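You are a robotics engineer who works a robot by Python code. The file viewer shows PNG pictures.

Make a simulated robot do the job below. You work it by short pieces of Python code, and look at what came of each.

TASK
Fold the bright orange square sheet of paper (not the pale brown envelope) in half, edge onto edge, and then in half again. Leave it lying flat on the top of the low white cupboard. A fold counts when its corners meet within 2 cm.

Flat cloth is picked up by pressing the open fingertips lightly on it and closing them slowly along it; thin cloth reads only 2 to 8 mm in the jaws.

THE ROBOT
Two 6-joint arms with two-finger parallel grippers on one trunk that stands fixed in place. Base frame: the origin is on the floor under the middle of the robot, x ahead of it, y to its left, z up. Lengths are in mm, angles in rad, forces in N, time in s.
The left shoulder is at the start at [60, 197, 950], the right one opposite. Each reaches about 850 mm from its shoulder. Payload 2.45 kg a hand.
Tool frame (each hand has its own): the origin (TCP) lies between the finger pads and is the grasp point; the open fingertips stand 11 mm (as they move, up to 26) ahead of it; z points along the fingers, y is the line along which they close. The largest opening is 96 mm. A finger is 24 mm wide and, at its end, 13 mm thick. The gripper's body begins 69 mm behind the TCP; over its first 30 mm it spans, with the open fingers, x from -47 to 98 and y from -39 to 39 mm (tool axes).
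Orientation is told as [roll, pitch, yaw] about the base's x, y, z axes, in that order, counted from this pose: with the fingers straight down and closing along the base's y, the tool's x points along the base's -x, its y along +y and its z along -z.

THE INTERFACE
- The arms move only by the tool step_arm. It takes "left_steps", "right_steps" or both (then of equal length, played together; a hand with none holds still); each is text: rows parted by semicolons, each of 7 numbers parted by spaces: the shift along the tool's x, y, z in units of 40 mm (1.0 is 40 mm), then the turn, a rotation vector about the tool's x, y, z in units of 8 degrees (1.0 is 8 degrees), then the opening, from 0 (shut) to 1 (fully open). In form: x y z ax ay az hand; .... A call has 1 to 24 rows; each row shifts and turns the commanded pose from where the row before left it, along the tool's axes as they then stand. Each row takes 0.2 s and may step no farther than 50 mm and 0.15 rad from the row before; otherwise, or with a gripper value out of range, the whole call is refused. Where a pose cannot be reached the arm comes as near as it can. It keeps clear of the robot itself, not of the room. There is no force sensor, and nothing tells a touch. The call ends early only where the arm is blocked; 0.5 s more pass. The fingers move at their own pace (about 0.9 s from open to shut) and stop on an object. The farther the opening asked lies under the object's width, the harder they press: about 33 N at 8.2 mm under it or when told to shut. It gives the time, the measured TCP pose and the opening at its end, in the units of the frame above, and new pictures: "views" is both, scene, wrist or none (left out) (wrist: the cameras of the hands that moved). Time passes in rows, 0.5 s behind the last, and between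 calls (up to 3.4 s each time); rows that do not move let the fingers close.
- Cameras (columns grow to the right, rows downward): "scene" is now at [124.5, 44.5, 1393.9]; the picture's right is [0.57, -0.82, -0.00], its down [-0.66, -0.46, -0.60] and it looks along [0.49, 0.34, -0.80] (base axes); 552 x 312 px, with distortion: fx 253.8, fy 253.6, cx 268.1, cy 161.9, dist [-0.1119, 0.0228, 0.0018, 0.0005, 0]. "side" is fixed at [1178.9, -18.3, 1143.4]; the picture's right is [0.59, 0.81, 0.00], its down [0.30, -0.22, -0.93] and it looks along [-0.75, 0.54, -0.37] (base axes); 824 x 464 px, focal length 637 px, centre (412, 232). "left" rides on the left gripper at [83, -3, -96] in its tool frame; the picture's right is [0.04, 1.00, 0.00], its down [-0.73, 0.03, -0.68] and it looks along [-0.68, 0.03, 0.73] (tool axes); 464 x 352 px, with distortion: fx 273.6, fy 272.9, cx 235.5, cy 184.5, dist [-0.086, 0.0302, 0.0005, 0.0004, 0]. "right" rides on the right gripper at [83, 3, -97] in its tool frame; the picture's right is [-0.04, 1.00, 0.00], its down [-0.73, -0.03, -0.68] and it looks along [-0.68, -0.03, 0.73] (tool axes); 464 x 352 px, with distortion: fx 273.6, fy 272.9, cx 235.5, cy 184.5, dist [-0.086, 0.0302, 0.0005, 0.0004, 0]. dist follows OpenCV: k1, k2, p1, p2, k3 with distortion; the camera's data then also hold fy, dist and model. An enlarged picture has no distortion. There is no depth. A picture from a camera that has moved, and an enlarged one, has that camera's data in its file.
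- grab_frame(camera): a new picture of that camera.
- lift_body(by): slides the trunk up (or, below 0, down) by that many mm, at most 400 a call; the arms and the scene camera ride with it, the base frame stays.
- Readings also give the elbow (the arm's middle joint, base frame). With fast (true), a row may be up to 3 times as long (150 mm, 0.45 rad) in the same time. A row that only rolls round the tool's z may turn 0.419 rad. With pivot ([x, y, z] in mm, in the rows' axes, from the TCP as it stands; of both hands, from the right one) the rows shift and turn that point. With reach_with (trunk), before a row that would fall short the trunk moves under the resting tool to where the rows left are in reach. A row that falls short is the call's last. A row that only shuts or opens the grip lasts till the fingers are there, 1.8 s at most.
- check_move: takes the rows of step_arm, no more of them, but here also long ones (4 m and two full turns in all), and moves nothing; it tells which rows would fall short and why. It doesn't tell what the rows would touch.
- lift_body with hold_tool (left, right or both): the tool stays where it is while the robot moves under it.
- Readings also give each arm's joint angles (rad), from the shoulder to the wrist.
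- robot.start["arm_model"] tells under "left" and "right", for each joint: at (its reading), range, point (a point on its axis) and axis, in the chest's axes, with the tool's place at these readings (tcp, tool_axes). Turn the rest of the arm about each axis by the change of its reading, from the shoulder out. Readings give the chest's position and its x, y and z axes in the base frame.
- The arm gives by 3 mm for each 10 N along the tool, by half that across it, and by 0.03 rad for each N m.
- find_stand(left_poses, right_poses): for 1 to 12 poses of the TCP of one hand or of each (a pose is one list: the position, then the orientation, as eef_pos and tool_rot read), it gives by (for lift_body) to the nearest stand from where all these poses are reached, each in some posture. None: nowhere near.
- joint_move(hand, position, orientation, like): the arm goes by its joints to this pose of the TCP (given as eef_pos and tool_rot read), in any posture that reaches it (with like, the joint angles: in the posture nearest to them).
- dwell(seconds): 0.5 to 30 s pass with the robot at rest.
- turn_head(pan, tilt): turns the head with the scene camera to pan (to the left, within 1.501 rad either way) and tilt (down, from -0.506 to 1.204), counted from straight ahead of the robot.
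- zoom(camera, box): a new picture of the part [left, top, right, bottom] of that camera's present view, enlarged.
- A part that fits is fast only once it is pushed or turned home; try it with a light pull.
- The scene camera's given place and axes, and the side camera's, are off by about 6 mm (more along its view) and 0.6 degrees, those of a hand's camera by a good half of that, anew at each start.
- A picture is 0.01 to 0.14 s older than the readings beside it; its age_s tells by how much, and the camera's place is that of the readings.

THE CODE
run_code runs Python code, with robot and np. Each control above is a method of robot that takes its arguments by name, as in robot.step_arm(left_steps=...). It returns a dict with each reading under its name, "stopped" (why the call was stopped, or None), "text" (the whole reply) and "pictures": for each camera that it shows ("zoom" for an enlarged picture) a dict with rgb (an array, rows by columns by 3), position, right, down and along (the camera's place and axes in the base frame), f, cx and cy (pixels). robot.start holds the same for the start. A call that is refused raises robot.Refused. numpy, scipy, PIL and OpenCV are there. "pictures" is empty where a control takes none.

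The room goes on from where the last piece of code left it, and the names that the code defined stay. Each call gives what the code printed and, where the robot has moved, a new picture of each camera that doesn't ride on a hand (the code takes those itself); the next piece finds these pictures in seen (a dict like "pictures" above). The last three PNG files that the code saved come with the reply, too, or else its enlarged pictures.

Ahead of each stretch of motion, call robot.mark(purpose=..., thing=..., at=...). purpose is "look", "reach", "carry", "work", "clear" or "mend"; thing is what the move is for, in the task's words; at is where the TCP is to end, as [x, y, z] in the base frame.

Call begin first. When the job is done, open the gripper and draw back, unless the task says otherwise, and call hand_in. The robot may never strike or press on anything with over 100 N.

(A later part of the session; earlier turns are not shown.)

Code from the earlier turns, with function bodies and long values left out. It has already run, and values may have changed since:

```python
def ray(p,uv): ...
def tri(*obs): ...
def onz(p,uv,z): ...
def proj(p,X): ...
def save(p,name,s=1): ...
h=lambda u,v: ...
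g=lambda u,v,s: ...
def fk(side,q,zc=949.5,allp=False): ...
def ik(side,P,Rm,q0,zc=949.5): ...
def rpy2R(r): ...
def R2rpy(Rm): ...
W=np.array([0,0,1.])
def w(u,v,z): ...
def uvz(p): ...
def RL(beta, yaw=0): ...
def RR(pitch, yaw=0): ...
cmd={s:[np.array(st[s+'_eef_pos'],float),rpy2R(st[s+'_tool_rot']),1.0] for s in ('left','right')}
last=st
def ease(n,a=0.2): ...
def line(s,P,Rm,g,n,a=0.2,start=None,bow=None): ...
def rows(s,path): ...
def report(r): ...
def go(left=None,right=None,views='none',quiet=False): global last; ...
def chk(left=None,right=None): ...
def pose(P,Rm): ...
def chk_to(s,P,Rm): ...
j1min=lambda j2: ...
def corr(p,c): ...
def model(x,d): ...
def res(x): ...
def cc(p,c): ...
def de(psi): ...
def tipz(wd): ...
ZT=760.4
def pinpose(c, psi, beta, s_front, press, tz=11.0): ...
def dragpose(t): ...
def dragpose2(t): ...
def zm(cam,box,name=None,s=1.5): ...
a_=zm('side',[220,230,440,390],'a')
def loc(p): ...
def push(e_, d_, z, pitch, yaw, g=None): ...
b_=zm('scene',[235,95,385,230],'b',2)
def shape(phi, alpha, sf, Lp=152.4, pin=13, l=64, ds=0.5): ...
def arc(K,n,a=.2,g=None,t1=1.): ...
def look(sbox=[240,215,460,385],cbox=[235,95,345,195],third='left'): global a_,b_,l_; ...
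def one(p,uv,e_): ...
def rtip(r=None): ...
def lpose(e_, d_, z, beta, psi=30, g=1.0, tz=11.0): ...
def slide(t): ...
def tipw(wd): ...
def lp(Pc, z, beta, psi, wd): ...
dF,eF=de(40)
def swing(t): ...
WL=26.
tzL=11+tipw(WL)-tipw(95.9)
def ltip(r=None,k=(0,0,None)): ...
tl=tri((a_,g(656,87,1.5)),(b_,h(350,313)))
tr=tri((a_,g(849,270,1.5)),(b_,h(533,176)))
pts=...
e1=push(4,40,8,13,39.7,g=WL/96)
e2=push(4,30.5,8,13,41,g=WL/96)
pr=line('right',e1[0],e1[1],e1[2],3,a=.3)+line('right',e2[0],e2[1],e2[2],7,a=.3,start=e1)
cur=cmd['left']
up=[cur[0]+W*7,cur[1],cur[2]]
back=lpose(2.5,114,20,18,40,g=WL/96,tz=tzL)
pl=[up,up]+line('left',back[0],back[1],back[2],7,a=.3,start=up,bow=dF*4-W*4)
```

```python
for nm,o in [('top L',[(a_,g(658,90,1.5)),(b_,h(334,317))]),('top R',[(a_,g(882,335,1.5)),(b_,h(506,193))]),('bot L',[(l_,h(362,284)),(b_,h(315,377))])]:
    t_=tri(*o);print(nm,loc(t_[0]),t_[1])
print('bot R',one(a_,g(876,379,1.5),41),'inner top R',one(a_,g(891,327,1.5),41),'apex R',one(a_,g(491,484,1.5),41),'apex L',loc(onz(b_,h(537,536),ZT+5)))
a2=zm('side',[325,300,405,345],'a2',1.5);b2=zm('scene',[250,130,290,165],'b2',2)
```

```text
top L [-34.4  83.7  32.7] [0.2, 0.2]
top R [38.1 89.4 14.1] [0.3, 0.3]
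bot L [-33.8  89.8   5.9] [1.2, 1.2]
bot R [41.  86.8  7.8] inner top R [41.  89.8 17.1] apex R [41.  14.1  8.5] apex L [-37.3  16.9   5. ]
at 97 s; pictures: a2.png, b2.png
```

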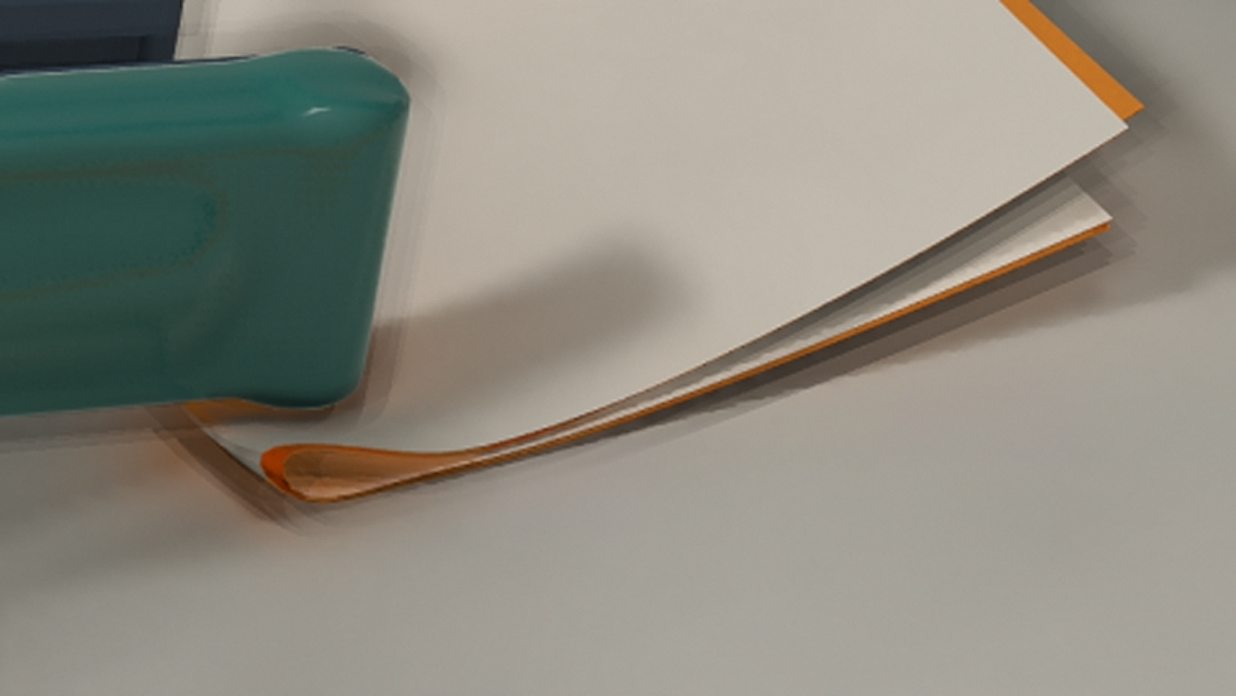

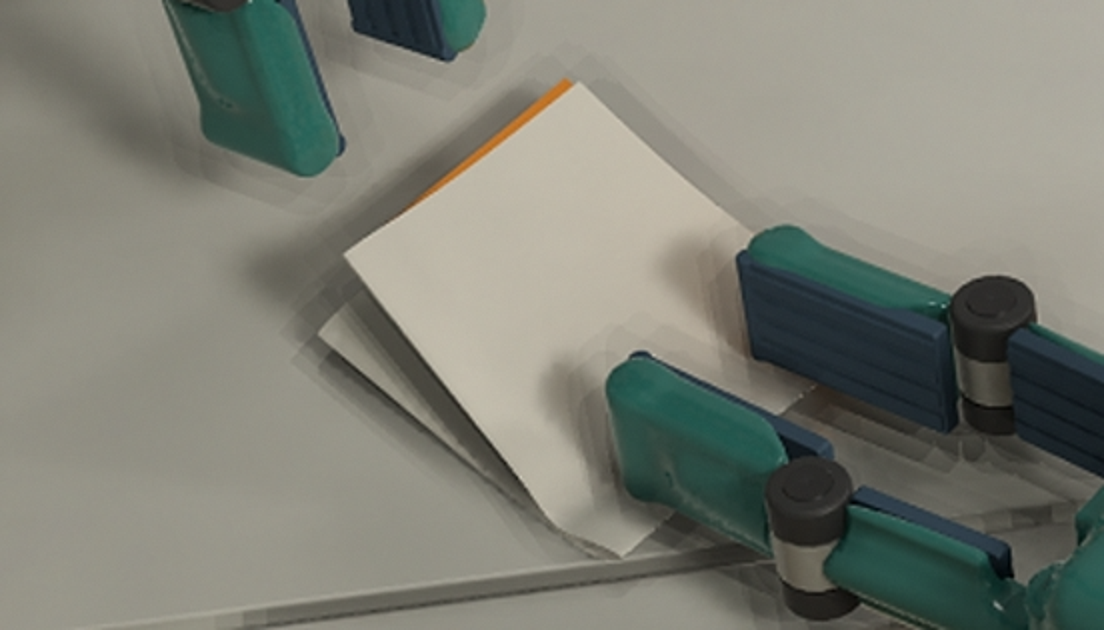

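```python
WL2=10.;tz2=11+tipw(WL2)-tipw(95.9)
pr=arc([(4,30.5,8,13,41),(3,30,20,13,41),(2,18,32,14,40),(0,-15,42,15,38),(0,-48,46,16,35)],11,.25,g=WL/96)
hv=lpose(1.5,26,32,0,41,g=WL2/96,tz=tz2)
cur=cmd['left']
pl=[cur]*2+line('left',hv[0],hv[1],hv[2],12,a=.3)
for p_,t in zip(pl[2:],ease(12,.3)): p_[0]=p_[0]+W*32*np.sin(np.pi*t**.5)
print([loc(p_[0]+p_[1][:,2]*27) for p_ in pl[2::2]])
chk(pl,pr+[pr[-1]]*3)
robot.mark(purpose='reach',thing='second fold line of the orange sheet',at=[float(x) for x in lpose(1.5,26,0,0,41,g=WL2/96,tz=tz2)[0]])
r=go(pl,pr);look(sbox=[295,260,425,360],cbox=[245,120,305,168]);print(ltip())
```

```text
[array([  2.5, 112.8,  36.6]), array([  2.4, 101.2,  55. ]), array([ 2.1, 80.5, 56.7]), array([ 1.9, 59.6, 48.8]), array([ 1.7, 39. , 38.7]), array([ 1.5, 27.4, 33.1])]
every row is in reach
left uvz [189.43 624.59 821.1 ] meas-cmd [-0.   -1.29  1.23] rot err [-0.2   0.05 -0.02] w 10.4 q [0.14, 0.735, 0.0, 1.309, -0.391, 1.082, -1.597]
right uvz [247.28 548.64 815.8 ] meas-cmd [-2.09 -0.29  2.65] rot err [-0.    0.15  0.02] w 26.0 q [-0.337, 1.18, 0.0, 1.45, -1.457, -0.777, 0.572]
t 100.5 stopped None chest [-0.8, -0.7, 949.5]
[array([ 0.8, 13. , 33.2]), array([ 0.6, 25. , 33.2]), array([ 0.4, 37. , 33.2])]
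at 101 s; pictures: scene, side, a.png, b.png, l.png
```

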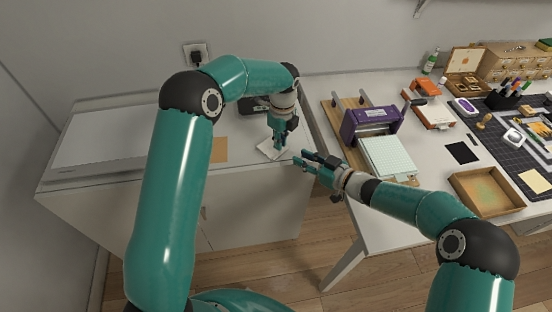

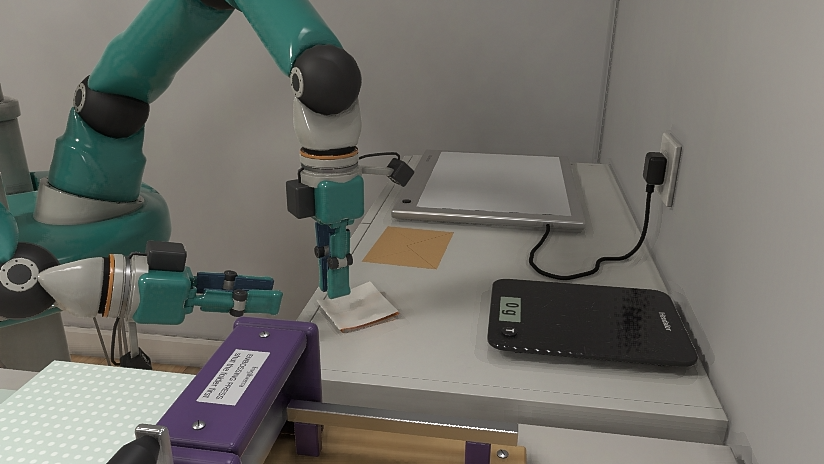

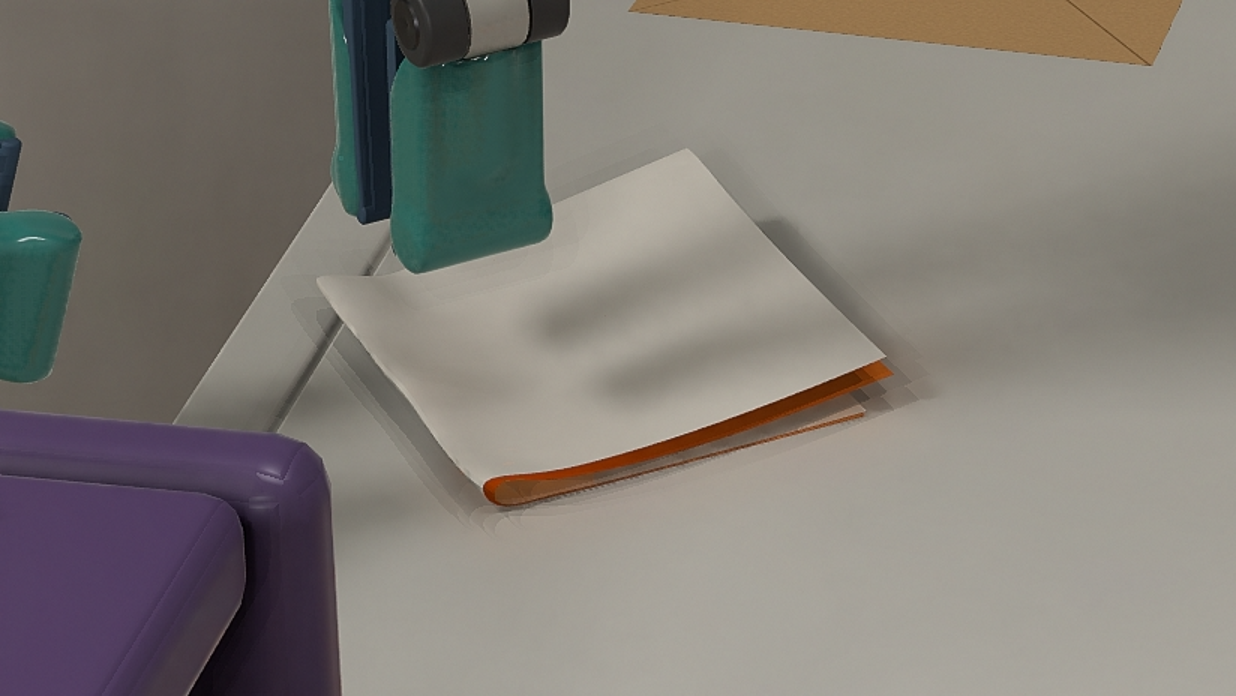

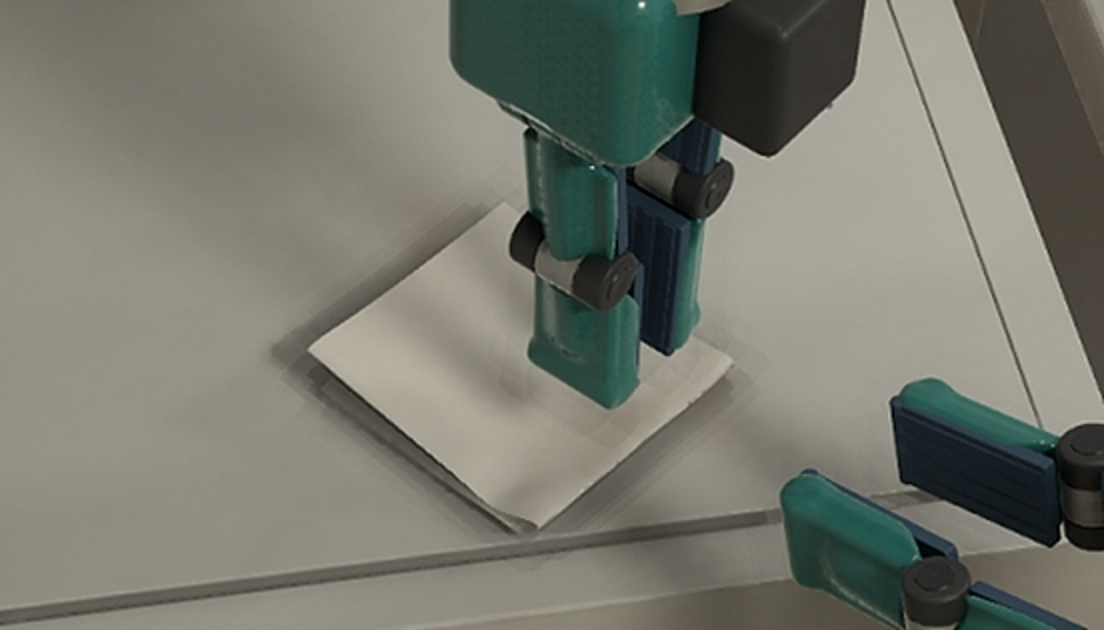

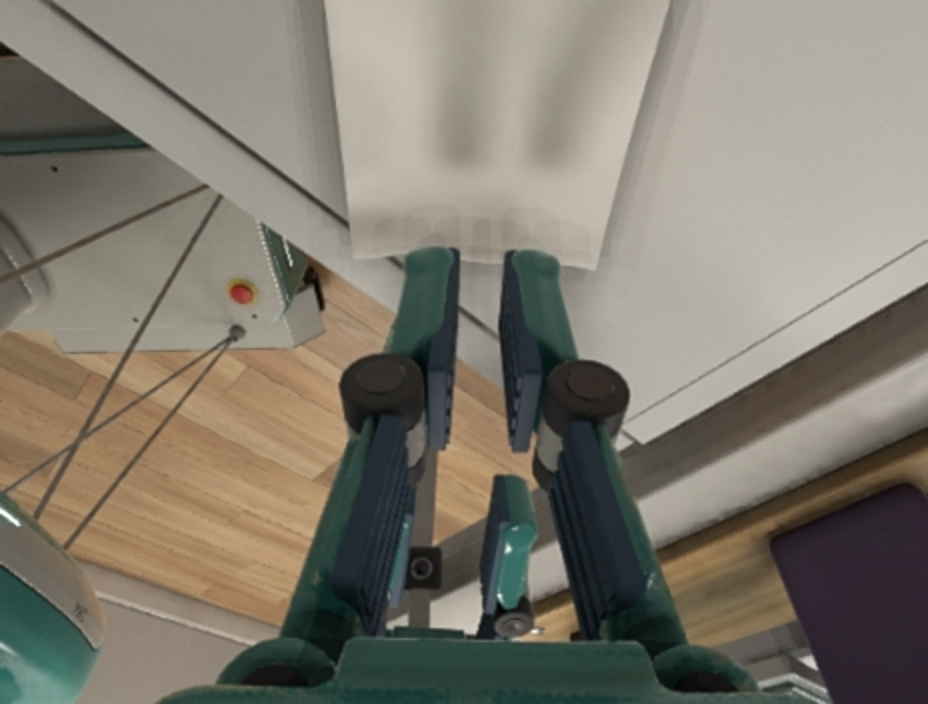

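```python
for nm,o in [('top L',[(a_,g(688,149,1.5)),(b_,h(306,350))]),('top R',[(a_,g(886,357,1.5)),(b_,h(505,202))]),('apex L',[(a_,g(316,280,1.5)),(b_,h(540,526)),(l_,h(352,259))]),('apex R',[(a_,g(482,488,1.5)),(b_,h(734,364)),(l_,h(595,269))])]:
    t_=tri(*o);print(nm,loc(t_[0]),t_[1])
print('bot R',loc(onz(a_,g(864,415,1.5),ZT+1)),'inner top R',one(a_,g(893,374,1.5),40))
```

```text
top L [-37.1  90.9  17.7] [0.3, 0.3]
top R [38.6 90.  10. ] [0.2, 0.2]
apex L [-37.2  16.4   9.7] [0.4, 0.3, 0.4]
apex R [37.2 14.3  5.2] [0.6, 0.7, 0.9]
bot R [40.3 84.8  1. ] inner top R [40.  90.8  7.2]
at 101 s; pictures: none, as the robot has not moved
```

```python
def lpw(e_,d_,z,wd,psi=38.5,beta=0): return lpose(e_,d_,z,beta,psi,g=wd/96,tz=11+tipw(wd)-tipw(95.9))
p0=lpw(1,24.3,12,10);p1=lpw(1,24.3,-3,10);p2=lpw(11,43,-3,10)
pl=line('left',p0[0],p0[1],p0[2],3,a=.3)+line('left',p1[0],p1[1],p1[2],4,a=.3,start=p0)+line('left',p2[0],p2[1],p2[2],5,a=.3,start=p1)
pl+=[lpw(11,43,-3,10+46*t) for t in ease(11,.15)]
chk(pl)
robot.mark(purpose='work',thing='orange sheet of paper: crease the second fold',at=[float(x) for x in p2[0]])
r=go(pl);look(sbox=[305,260,435,360],cbox=[245,115,305,163]);print(ltip())
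```

```text
every row is in reach
left uvz [186.04 643.68 785.3 ] meas-cmd [ 0.25 -1.33  2.82] rot err [-0.29 -0.01 -0.04] w 54.9 q [0.187, 0.82, 0.0, 1.244, -0.396, 1.049, -1.676]
right uvz [247.28 548.5  815.9 ] meas-cmd [-2.09 -0.44  2.75] rot err [-0.02  0.18  0.31] w 26.0 q [-0.337, 1.18, 0.0, 1.45, -1.457, -0.777, 0.572]
t 105.2 stopped None chest [-1.0, -0.8, 949.5]
[array([ 9.9, 29.7, -0.3]), array([10.3, 41.7, -0.4]), array([10.6, 53.7, -0.4])]
at 105 s; pictures: scene, side, a.png, b.png, l.png
```

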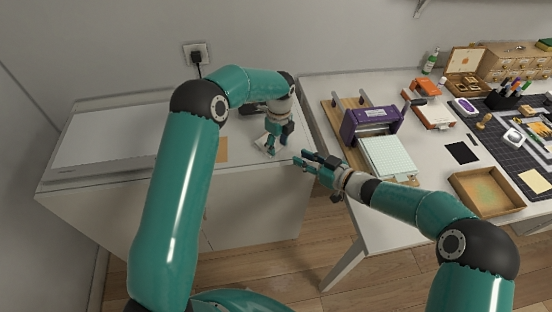

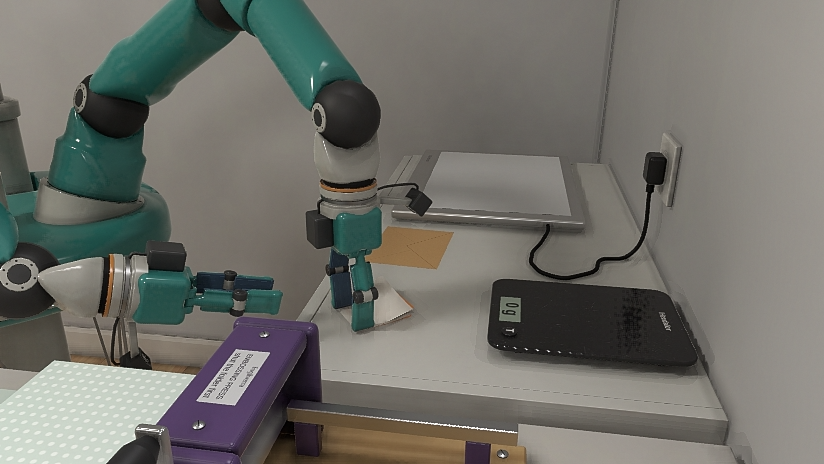

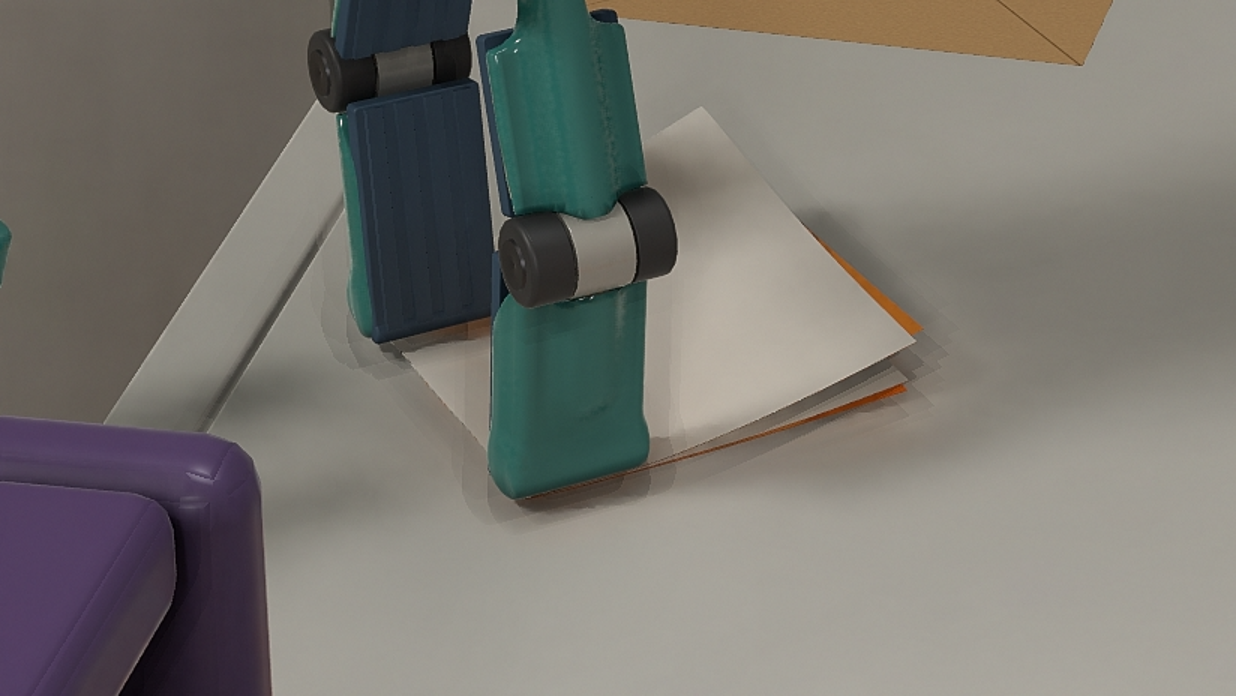

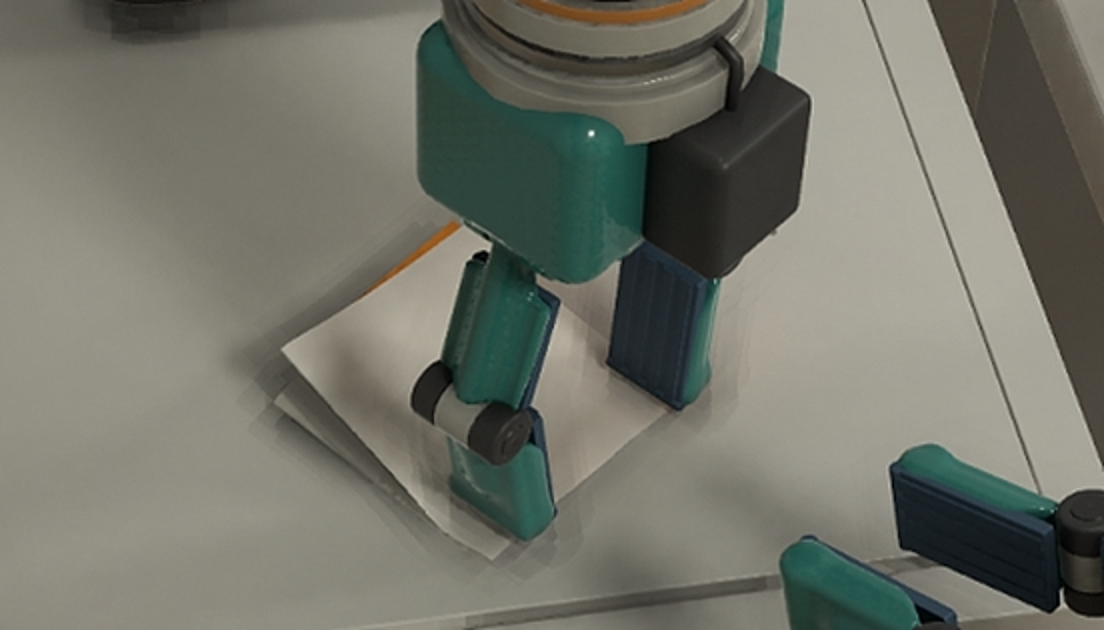

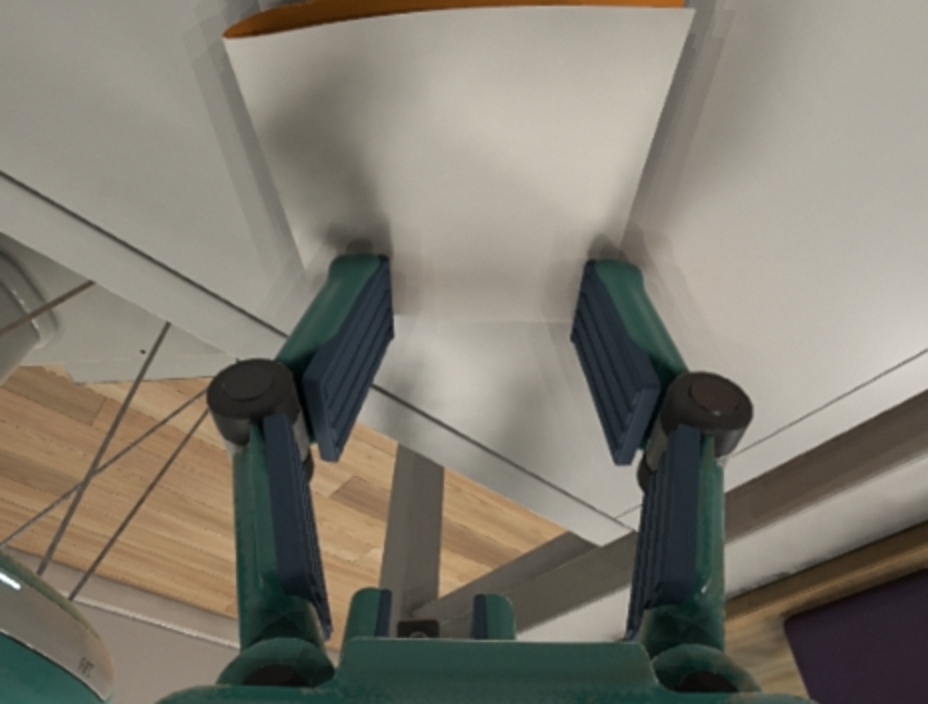

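```python
cur=cmd['left'];up=[cur[0]+W*8,cur[1],cur[2]]
hv=lpw(8,62,42,56)
pl=[[cur[0]+W*3.5,cur[1],cur[2]],up]+line('left',hv[0],hv[1],hv[2],5,a=.3,start=up,bow=W*6-dF*3)
robot.mark(purpose='clear',thing='folded orange sheet',at=[float(x) for x in hv[0]])
r=go(pl);look(sbox=[305,260,435,360],cbox=[245,115,305,163]);print(ltip())
```

```text
left uvz [171.47 656.69 828.6 ] meas-cmd [ 0.2  -0.95  1.12] rot err [ 0.04  0.04 -0.1 ] w 55.5 q [0.19, 0.764, 0.0, 1.183, -0.377, 1.152, -1.728]
right uvz [247.42 548.64 815.7 ] meas-cmd [-1.95 -0.29  2.55] rot err [0.03 0.21 0.13] w 26.0 q [-0.337, 1.18, 0.0, 1.45, -1.457, -0.777, 0.572]
t 106.9 stopped None chest [-0.7, -0.7, 949.5]
[array([ 7.2, 49.2, 43. ]), array([ 7.5, 61.2, 43. ]), array([ 7.9, 73.2, 43. ])]
at 107 s; pictures: scene, side, a.png, b.png, l.png
```

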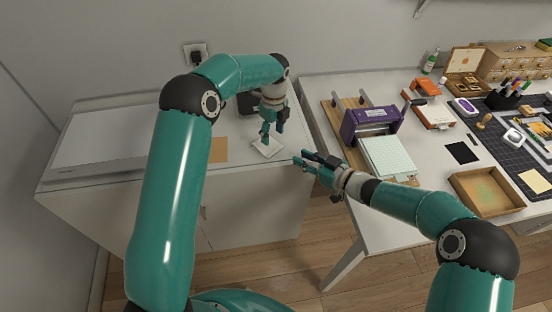

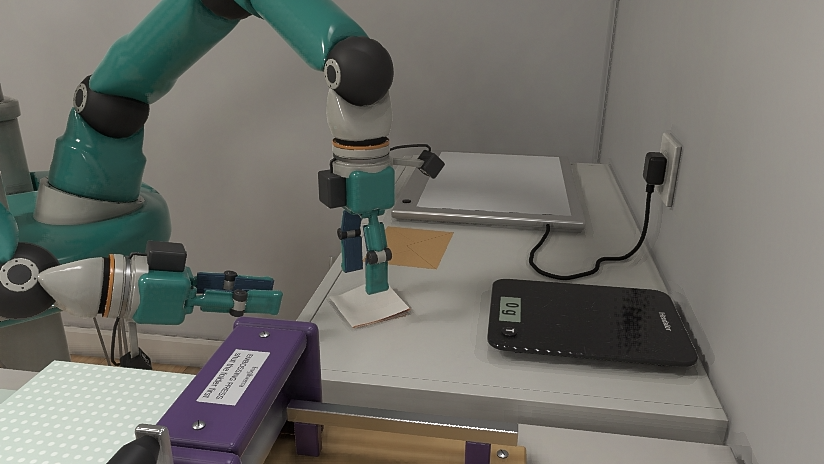

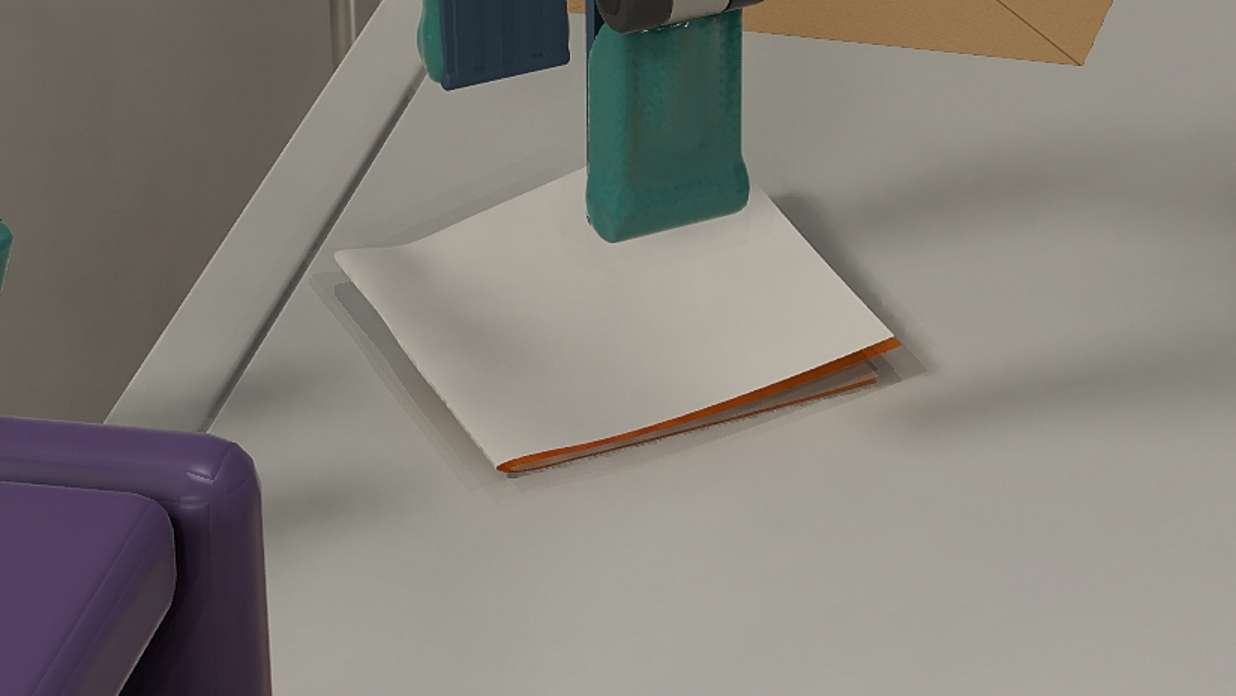

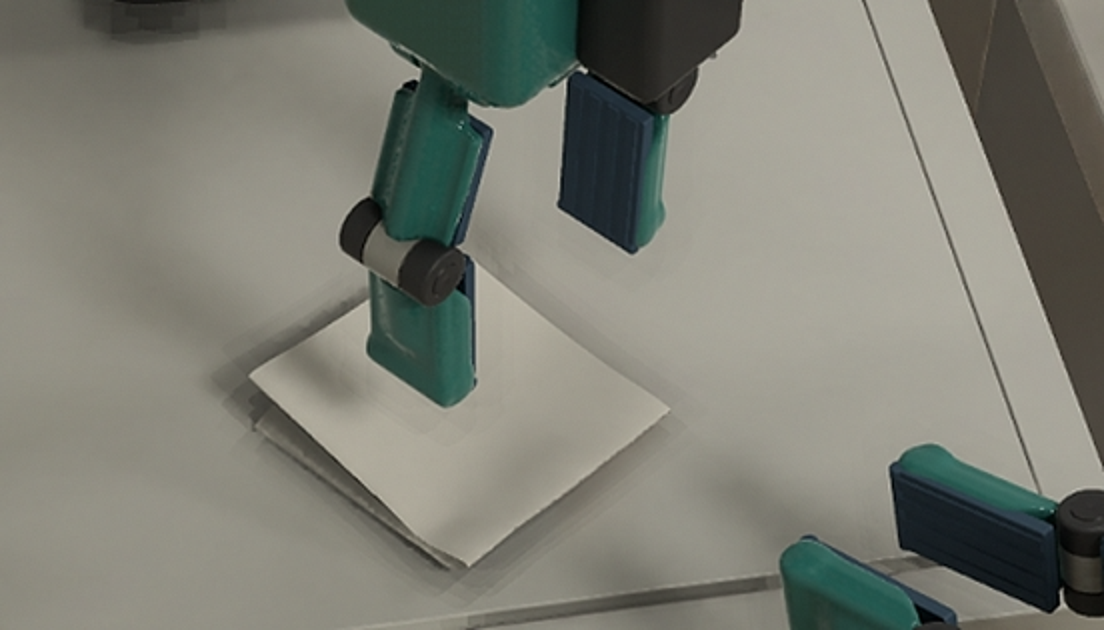

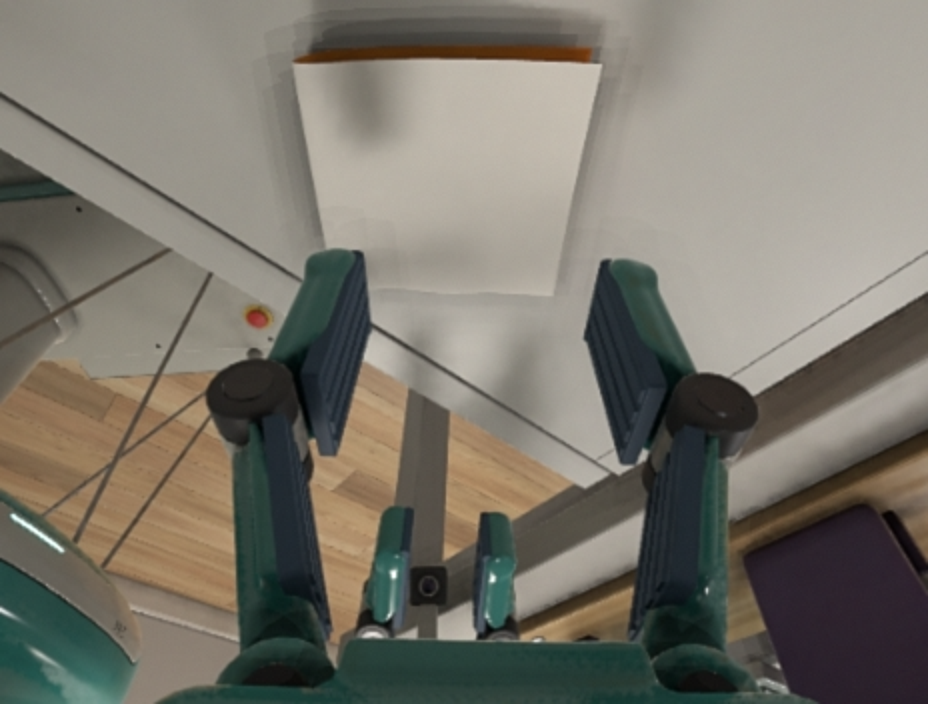

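```python
for nm,o in [('top L',[(l_,h(293,63)),(b_,h(248,376))]),('top R',[(a_,g(894,336,1.5)),(l_,h(602,64))]),('inner top R',[(a_,g(902,343,1.5)),(l_,h(592,49))]),('apex L',[(a_,g(334,256,1.5)),(b_,h(468,567))]),('apex R',[(a_,g(496,468,1.5)),(b_,h(671,409)),(l_,h(553,295))])]:
    t_=tri(*o);print(nm,loc(t_[0]),t_[1])
print('bot R',loc(onz(a_,g(877,383,1.5),ZT+1)),'bot L',[loc(onz(b_,h(256,426),ZT+z)) for z in (1,3,5)])
a2=zm('side',[345,295,420,335],'a2',1.5);b2=zm('scene',[250,132,286,162],'b2',2);r2=zm('right',[100,150,400,330],'r2',2.4)
```

```text
top L [-36.8 109.3  18.3] [0.4, 0.4]
top R [ 38.6 106.8   9.6] [0.8, 0.8]
inner top R [ 36.2 109.7   6.3] [0.7, 0.7]
apex L [-41.4  34.9   8.1] [0.3, 0.3]
apex R [34.4 31.2  2.6] [0.7, 0.5, 1.0]
bot R [ 37.7 102.9   1. ] bot L [array([-37.3, 107.7,   1. ]), array([-38.5, 106.5,   3. ]), array([-39.7, 105.2,   5. ])]
at 107 s; pictures: a2.png, b2.png, r2.png
```

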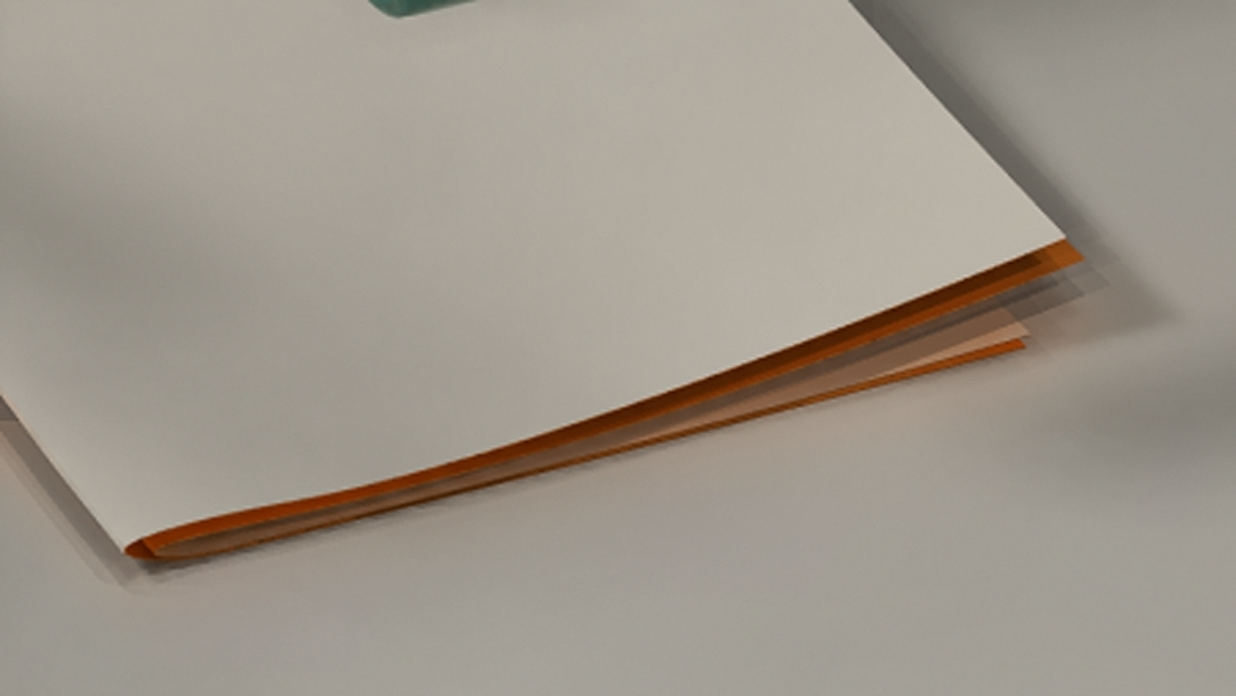

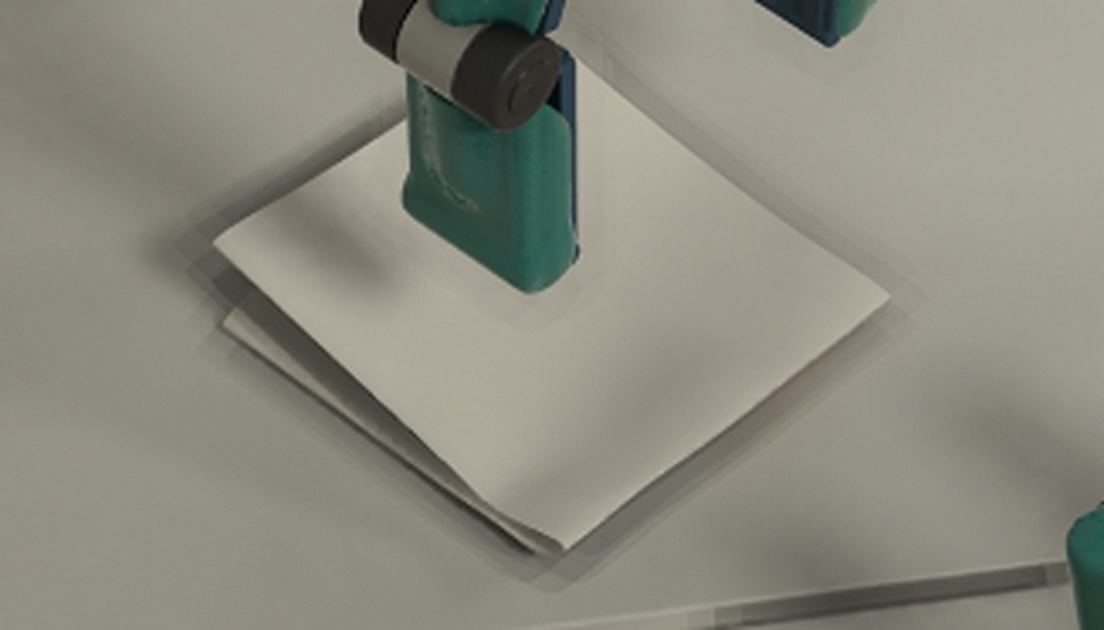

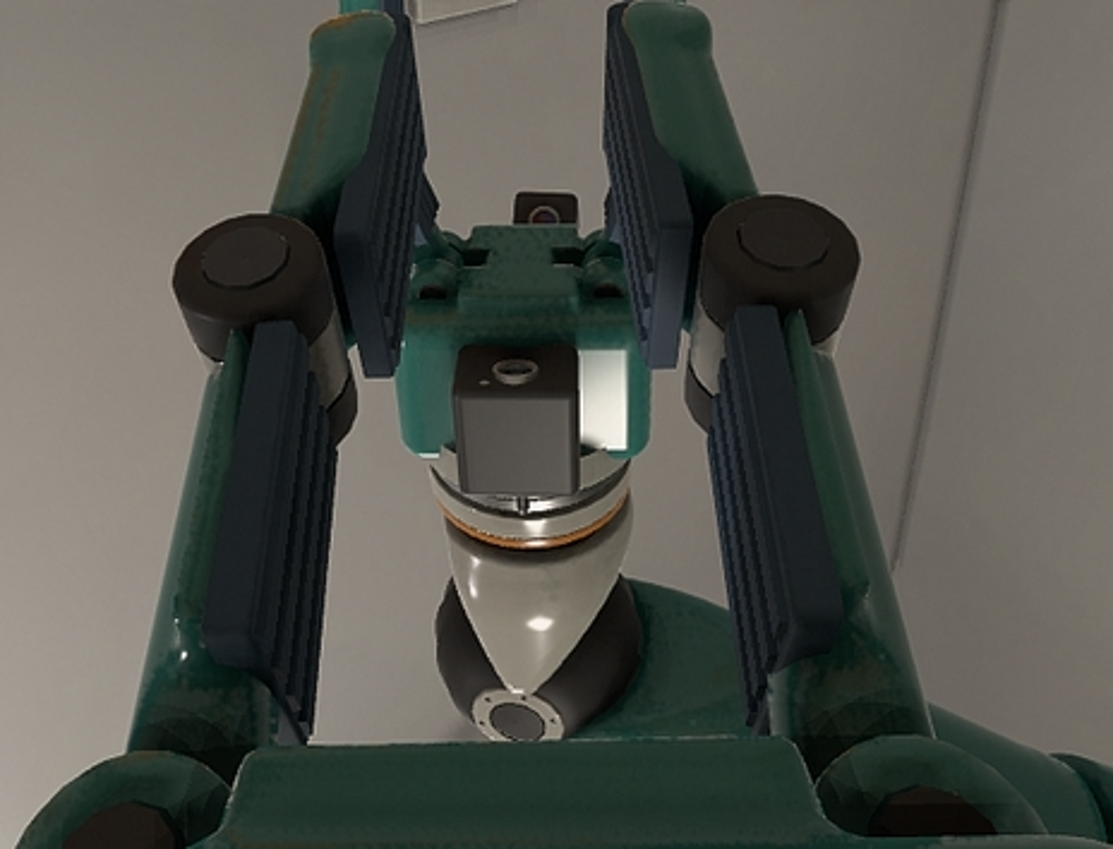

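```python
ap=tri((a_,g(334,256,1.5)),(b2,h(565,549)))[0];en=tri((l_,h(293,63)),(b2,h(213,242)))[0]
for uv in [(565,549),(530,528),(485,500),(440,455),(380,397),(300,322),(213,242)]:
    o,d=ray(b2,h(*uv));n=np.cross(en-ap,W);t=((ap-o)@n)/(d@n);X=o+t*d;print('top',loc(X),round(np.linalg.norm((X-ap)[:2]),1))
for uv in [(535,545),(480,510),(380,437),(300,377),(224,322)]:
    o,d=ray(b2,h(*uv));n=np.cross(en-ap,W);t=((ap-0.7*eF-o)@n)/(d@n);X=o+t*d;print('bot',loc(X),round(np.linalg.norm((X-ap)[:2]),1))
print('silhouette',[one(a_,g(u_,v_,1.5),-38) for u_,v_ in [(340,250),(375,248),(405,245),(450,226),(520,197),(586,168)]])
print('right edge top',[one(a2,g(u_,v_,1.5),36.5) for u_,v_ in [(124,549),(170,527),(260,506),(400,480),(600,415),(800,340),(1064,238)]])
```

```text
top [-41.4  34.7   8. ] 0.2
top [-40.9  42.    6.7] 7.1
top [-40.3  51.4   5.2] 16.5
top [-39.7  60.9   7.9] 26.0
top [-38.9  73.6  11. ] 38.8
top [-37.8  90.8  14.6] 56.0
top [-36.6 109.7  18.1] 74.9
bot [-41.7  40.3   4.7] 5.4
bot [-41.   51.8   3.1] 16.9
bot [-39.6  73.2   2.4] 38.3
bot [-38.5  90.7   2.2] 55.8
bot [-37.5 107.6   1.6] 72.7
silhouette [array([-38.,  35.,  11.]), array([-38. ,  41.8,   9.6]), array([-38. ,  47.7,   8.7]), array([-38. ,  56.8,  10.2]), array([-38. ,  71.1,  12.5]), array([-38. ,  84.8,  15.1])]
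right edge top [array([36.5, 29.8,  4.7]), array([36.5, 33.4,  5.5]), array([36.5, 40.5,  5.1]), array([36.5, 51.7,  4. ]), array([36.5, 68. ,  4.7]), array([36.5, 84.6,  6.2]), array([ 36.5, 107. ,   8.5])]
at 107 s; pictures: none, as the robot has not moved
```

```python
import inspect
look()
print(last['text'])
```

```text
time: 106.9
left_eef_pos: [585.6, 343.1, 828.6]
left_tool_rot: [0.0, 0.001, -1.686]
left_gripper_width: 55.5
left_joint angles: [0.19, 0.764, 0.0, 1.183, -0.377, 1.152, -1.728]
left_elbow: [313.1, 317.9, 1135.8]
right_eef_pos: [562.9, 213.0, 815.7]
right_tool_rot: [0.01, -1.294, 1.389]
right_gripper_width: 26.0
right_joint angles: [-0.337, 1.18, 0.0, 1.45, -1.457, -0.777, 0.572]
right_elbow: [364.0, -128.4, 1078.6]
left joints allow a turn about the tool's z of: [1.222, -4.712]
trunk travel left (down, up): [-425.0, 165.0]
chest position: [-0.7, -0.7, 949.5]
chest axes: [[1.0, 0.0, -0.0009], [0.0, 1.0, 0.0], [0.0009, 0.0, 1.0]]
head pan, tilt: [0.607, 0.925]
at 107 s; pictures: a.png, b.png, l.png
```

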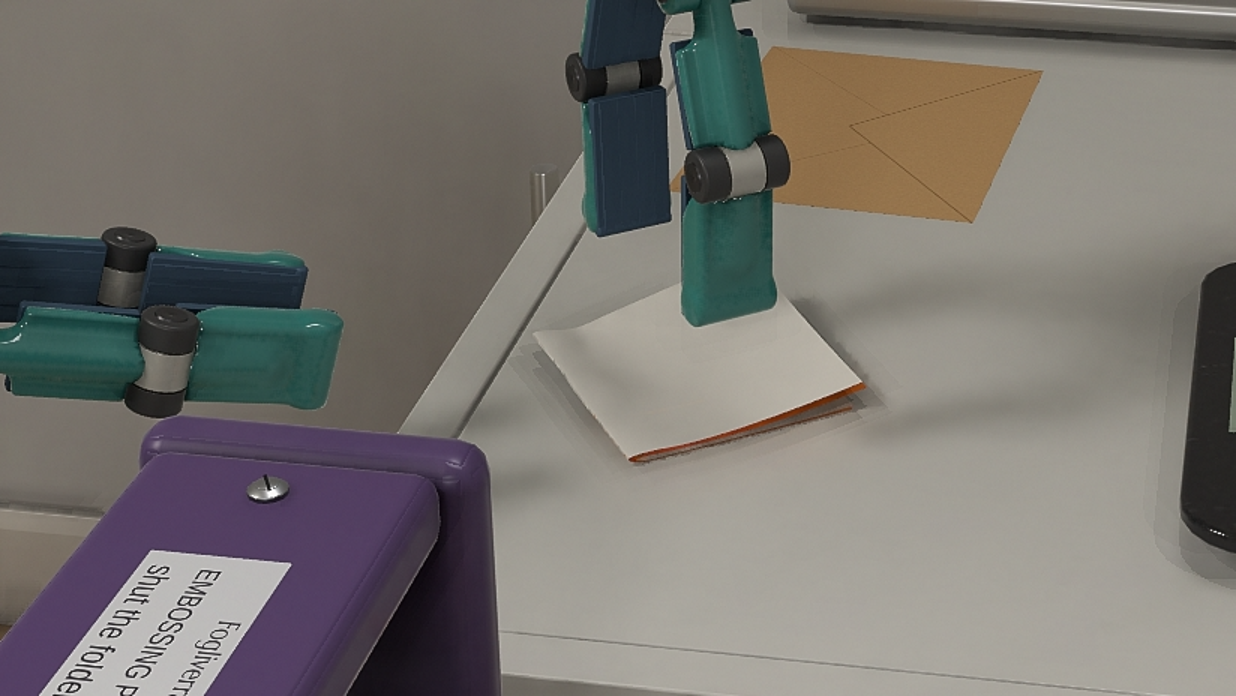

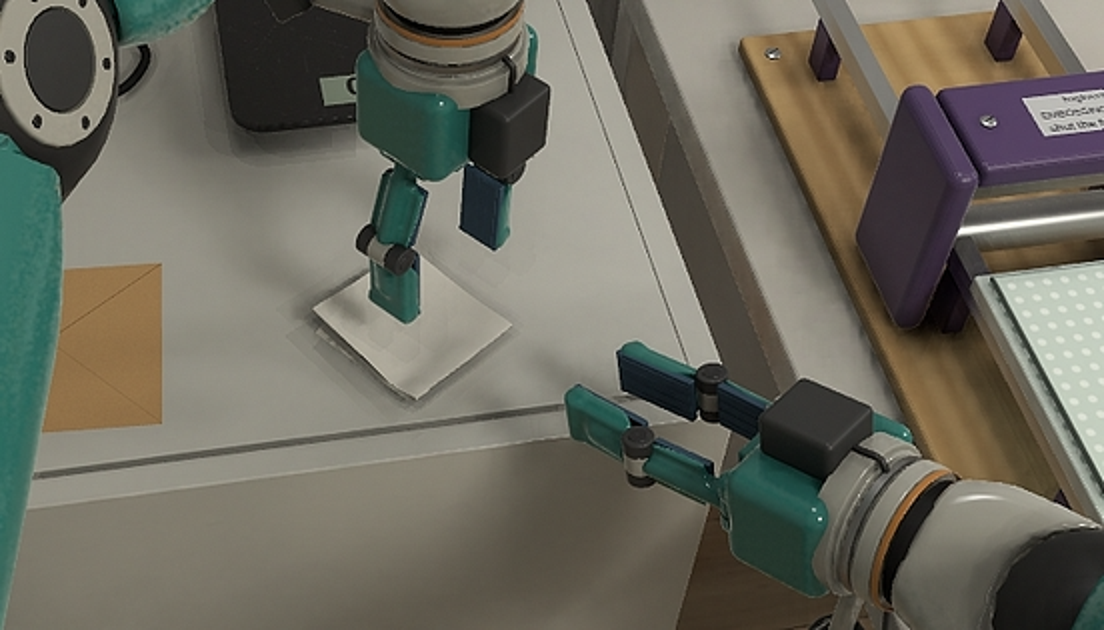

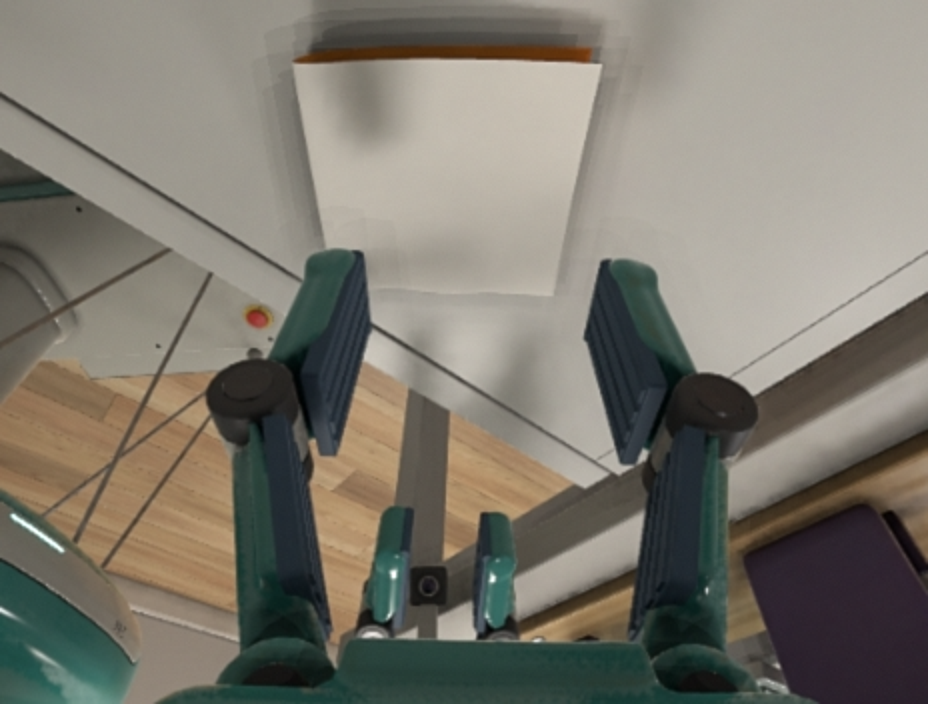

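```python
r_=cc(robot.grab_frame(camera='right')['pictures']['right'],'right');save(r_,'r.png',2)
s1=zm('side',[325,280,405,340],'s1',2)
s2=zm('scene',[260,132,292,164],'s2',2)
```

```text
at 107 s; pictures: r.png, s1.png, s2.png
```

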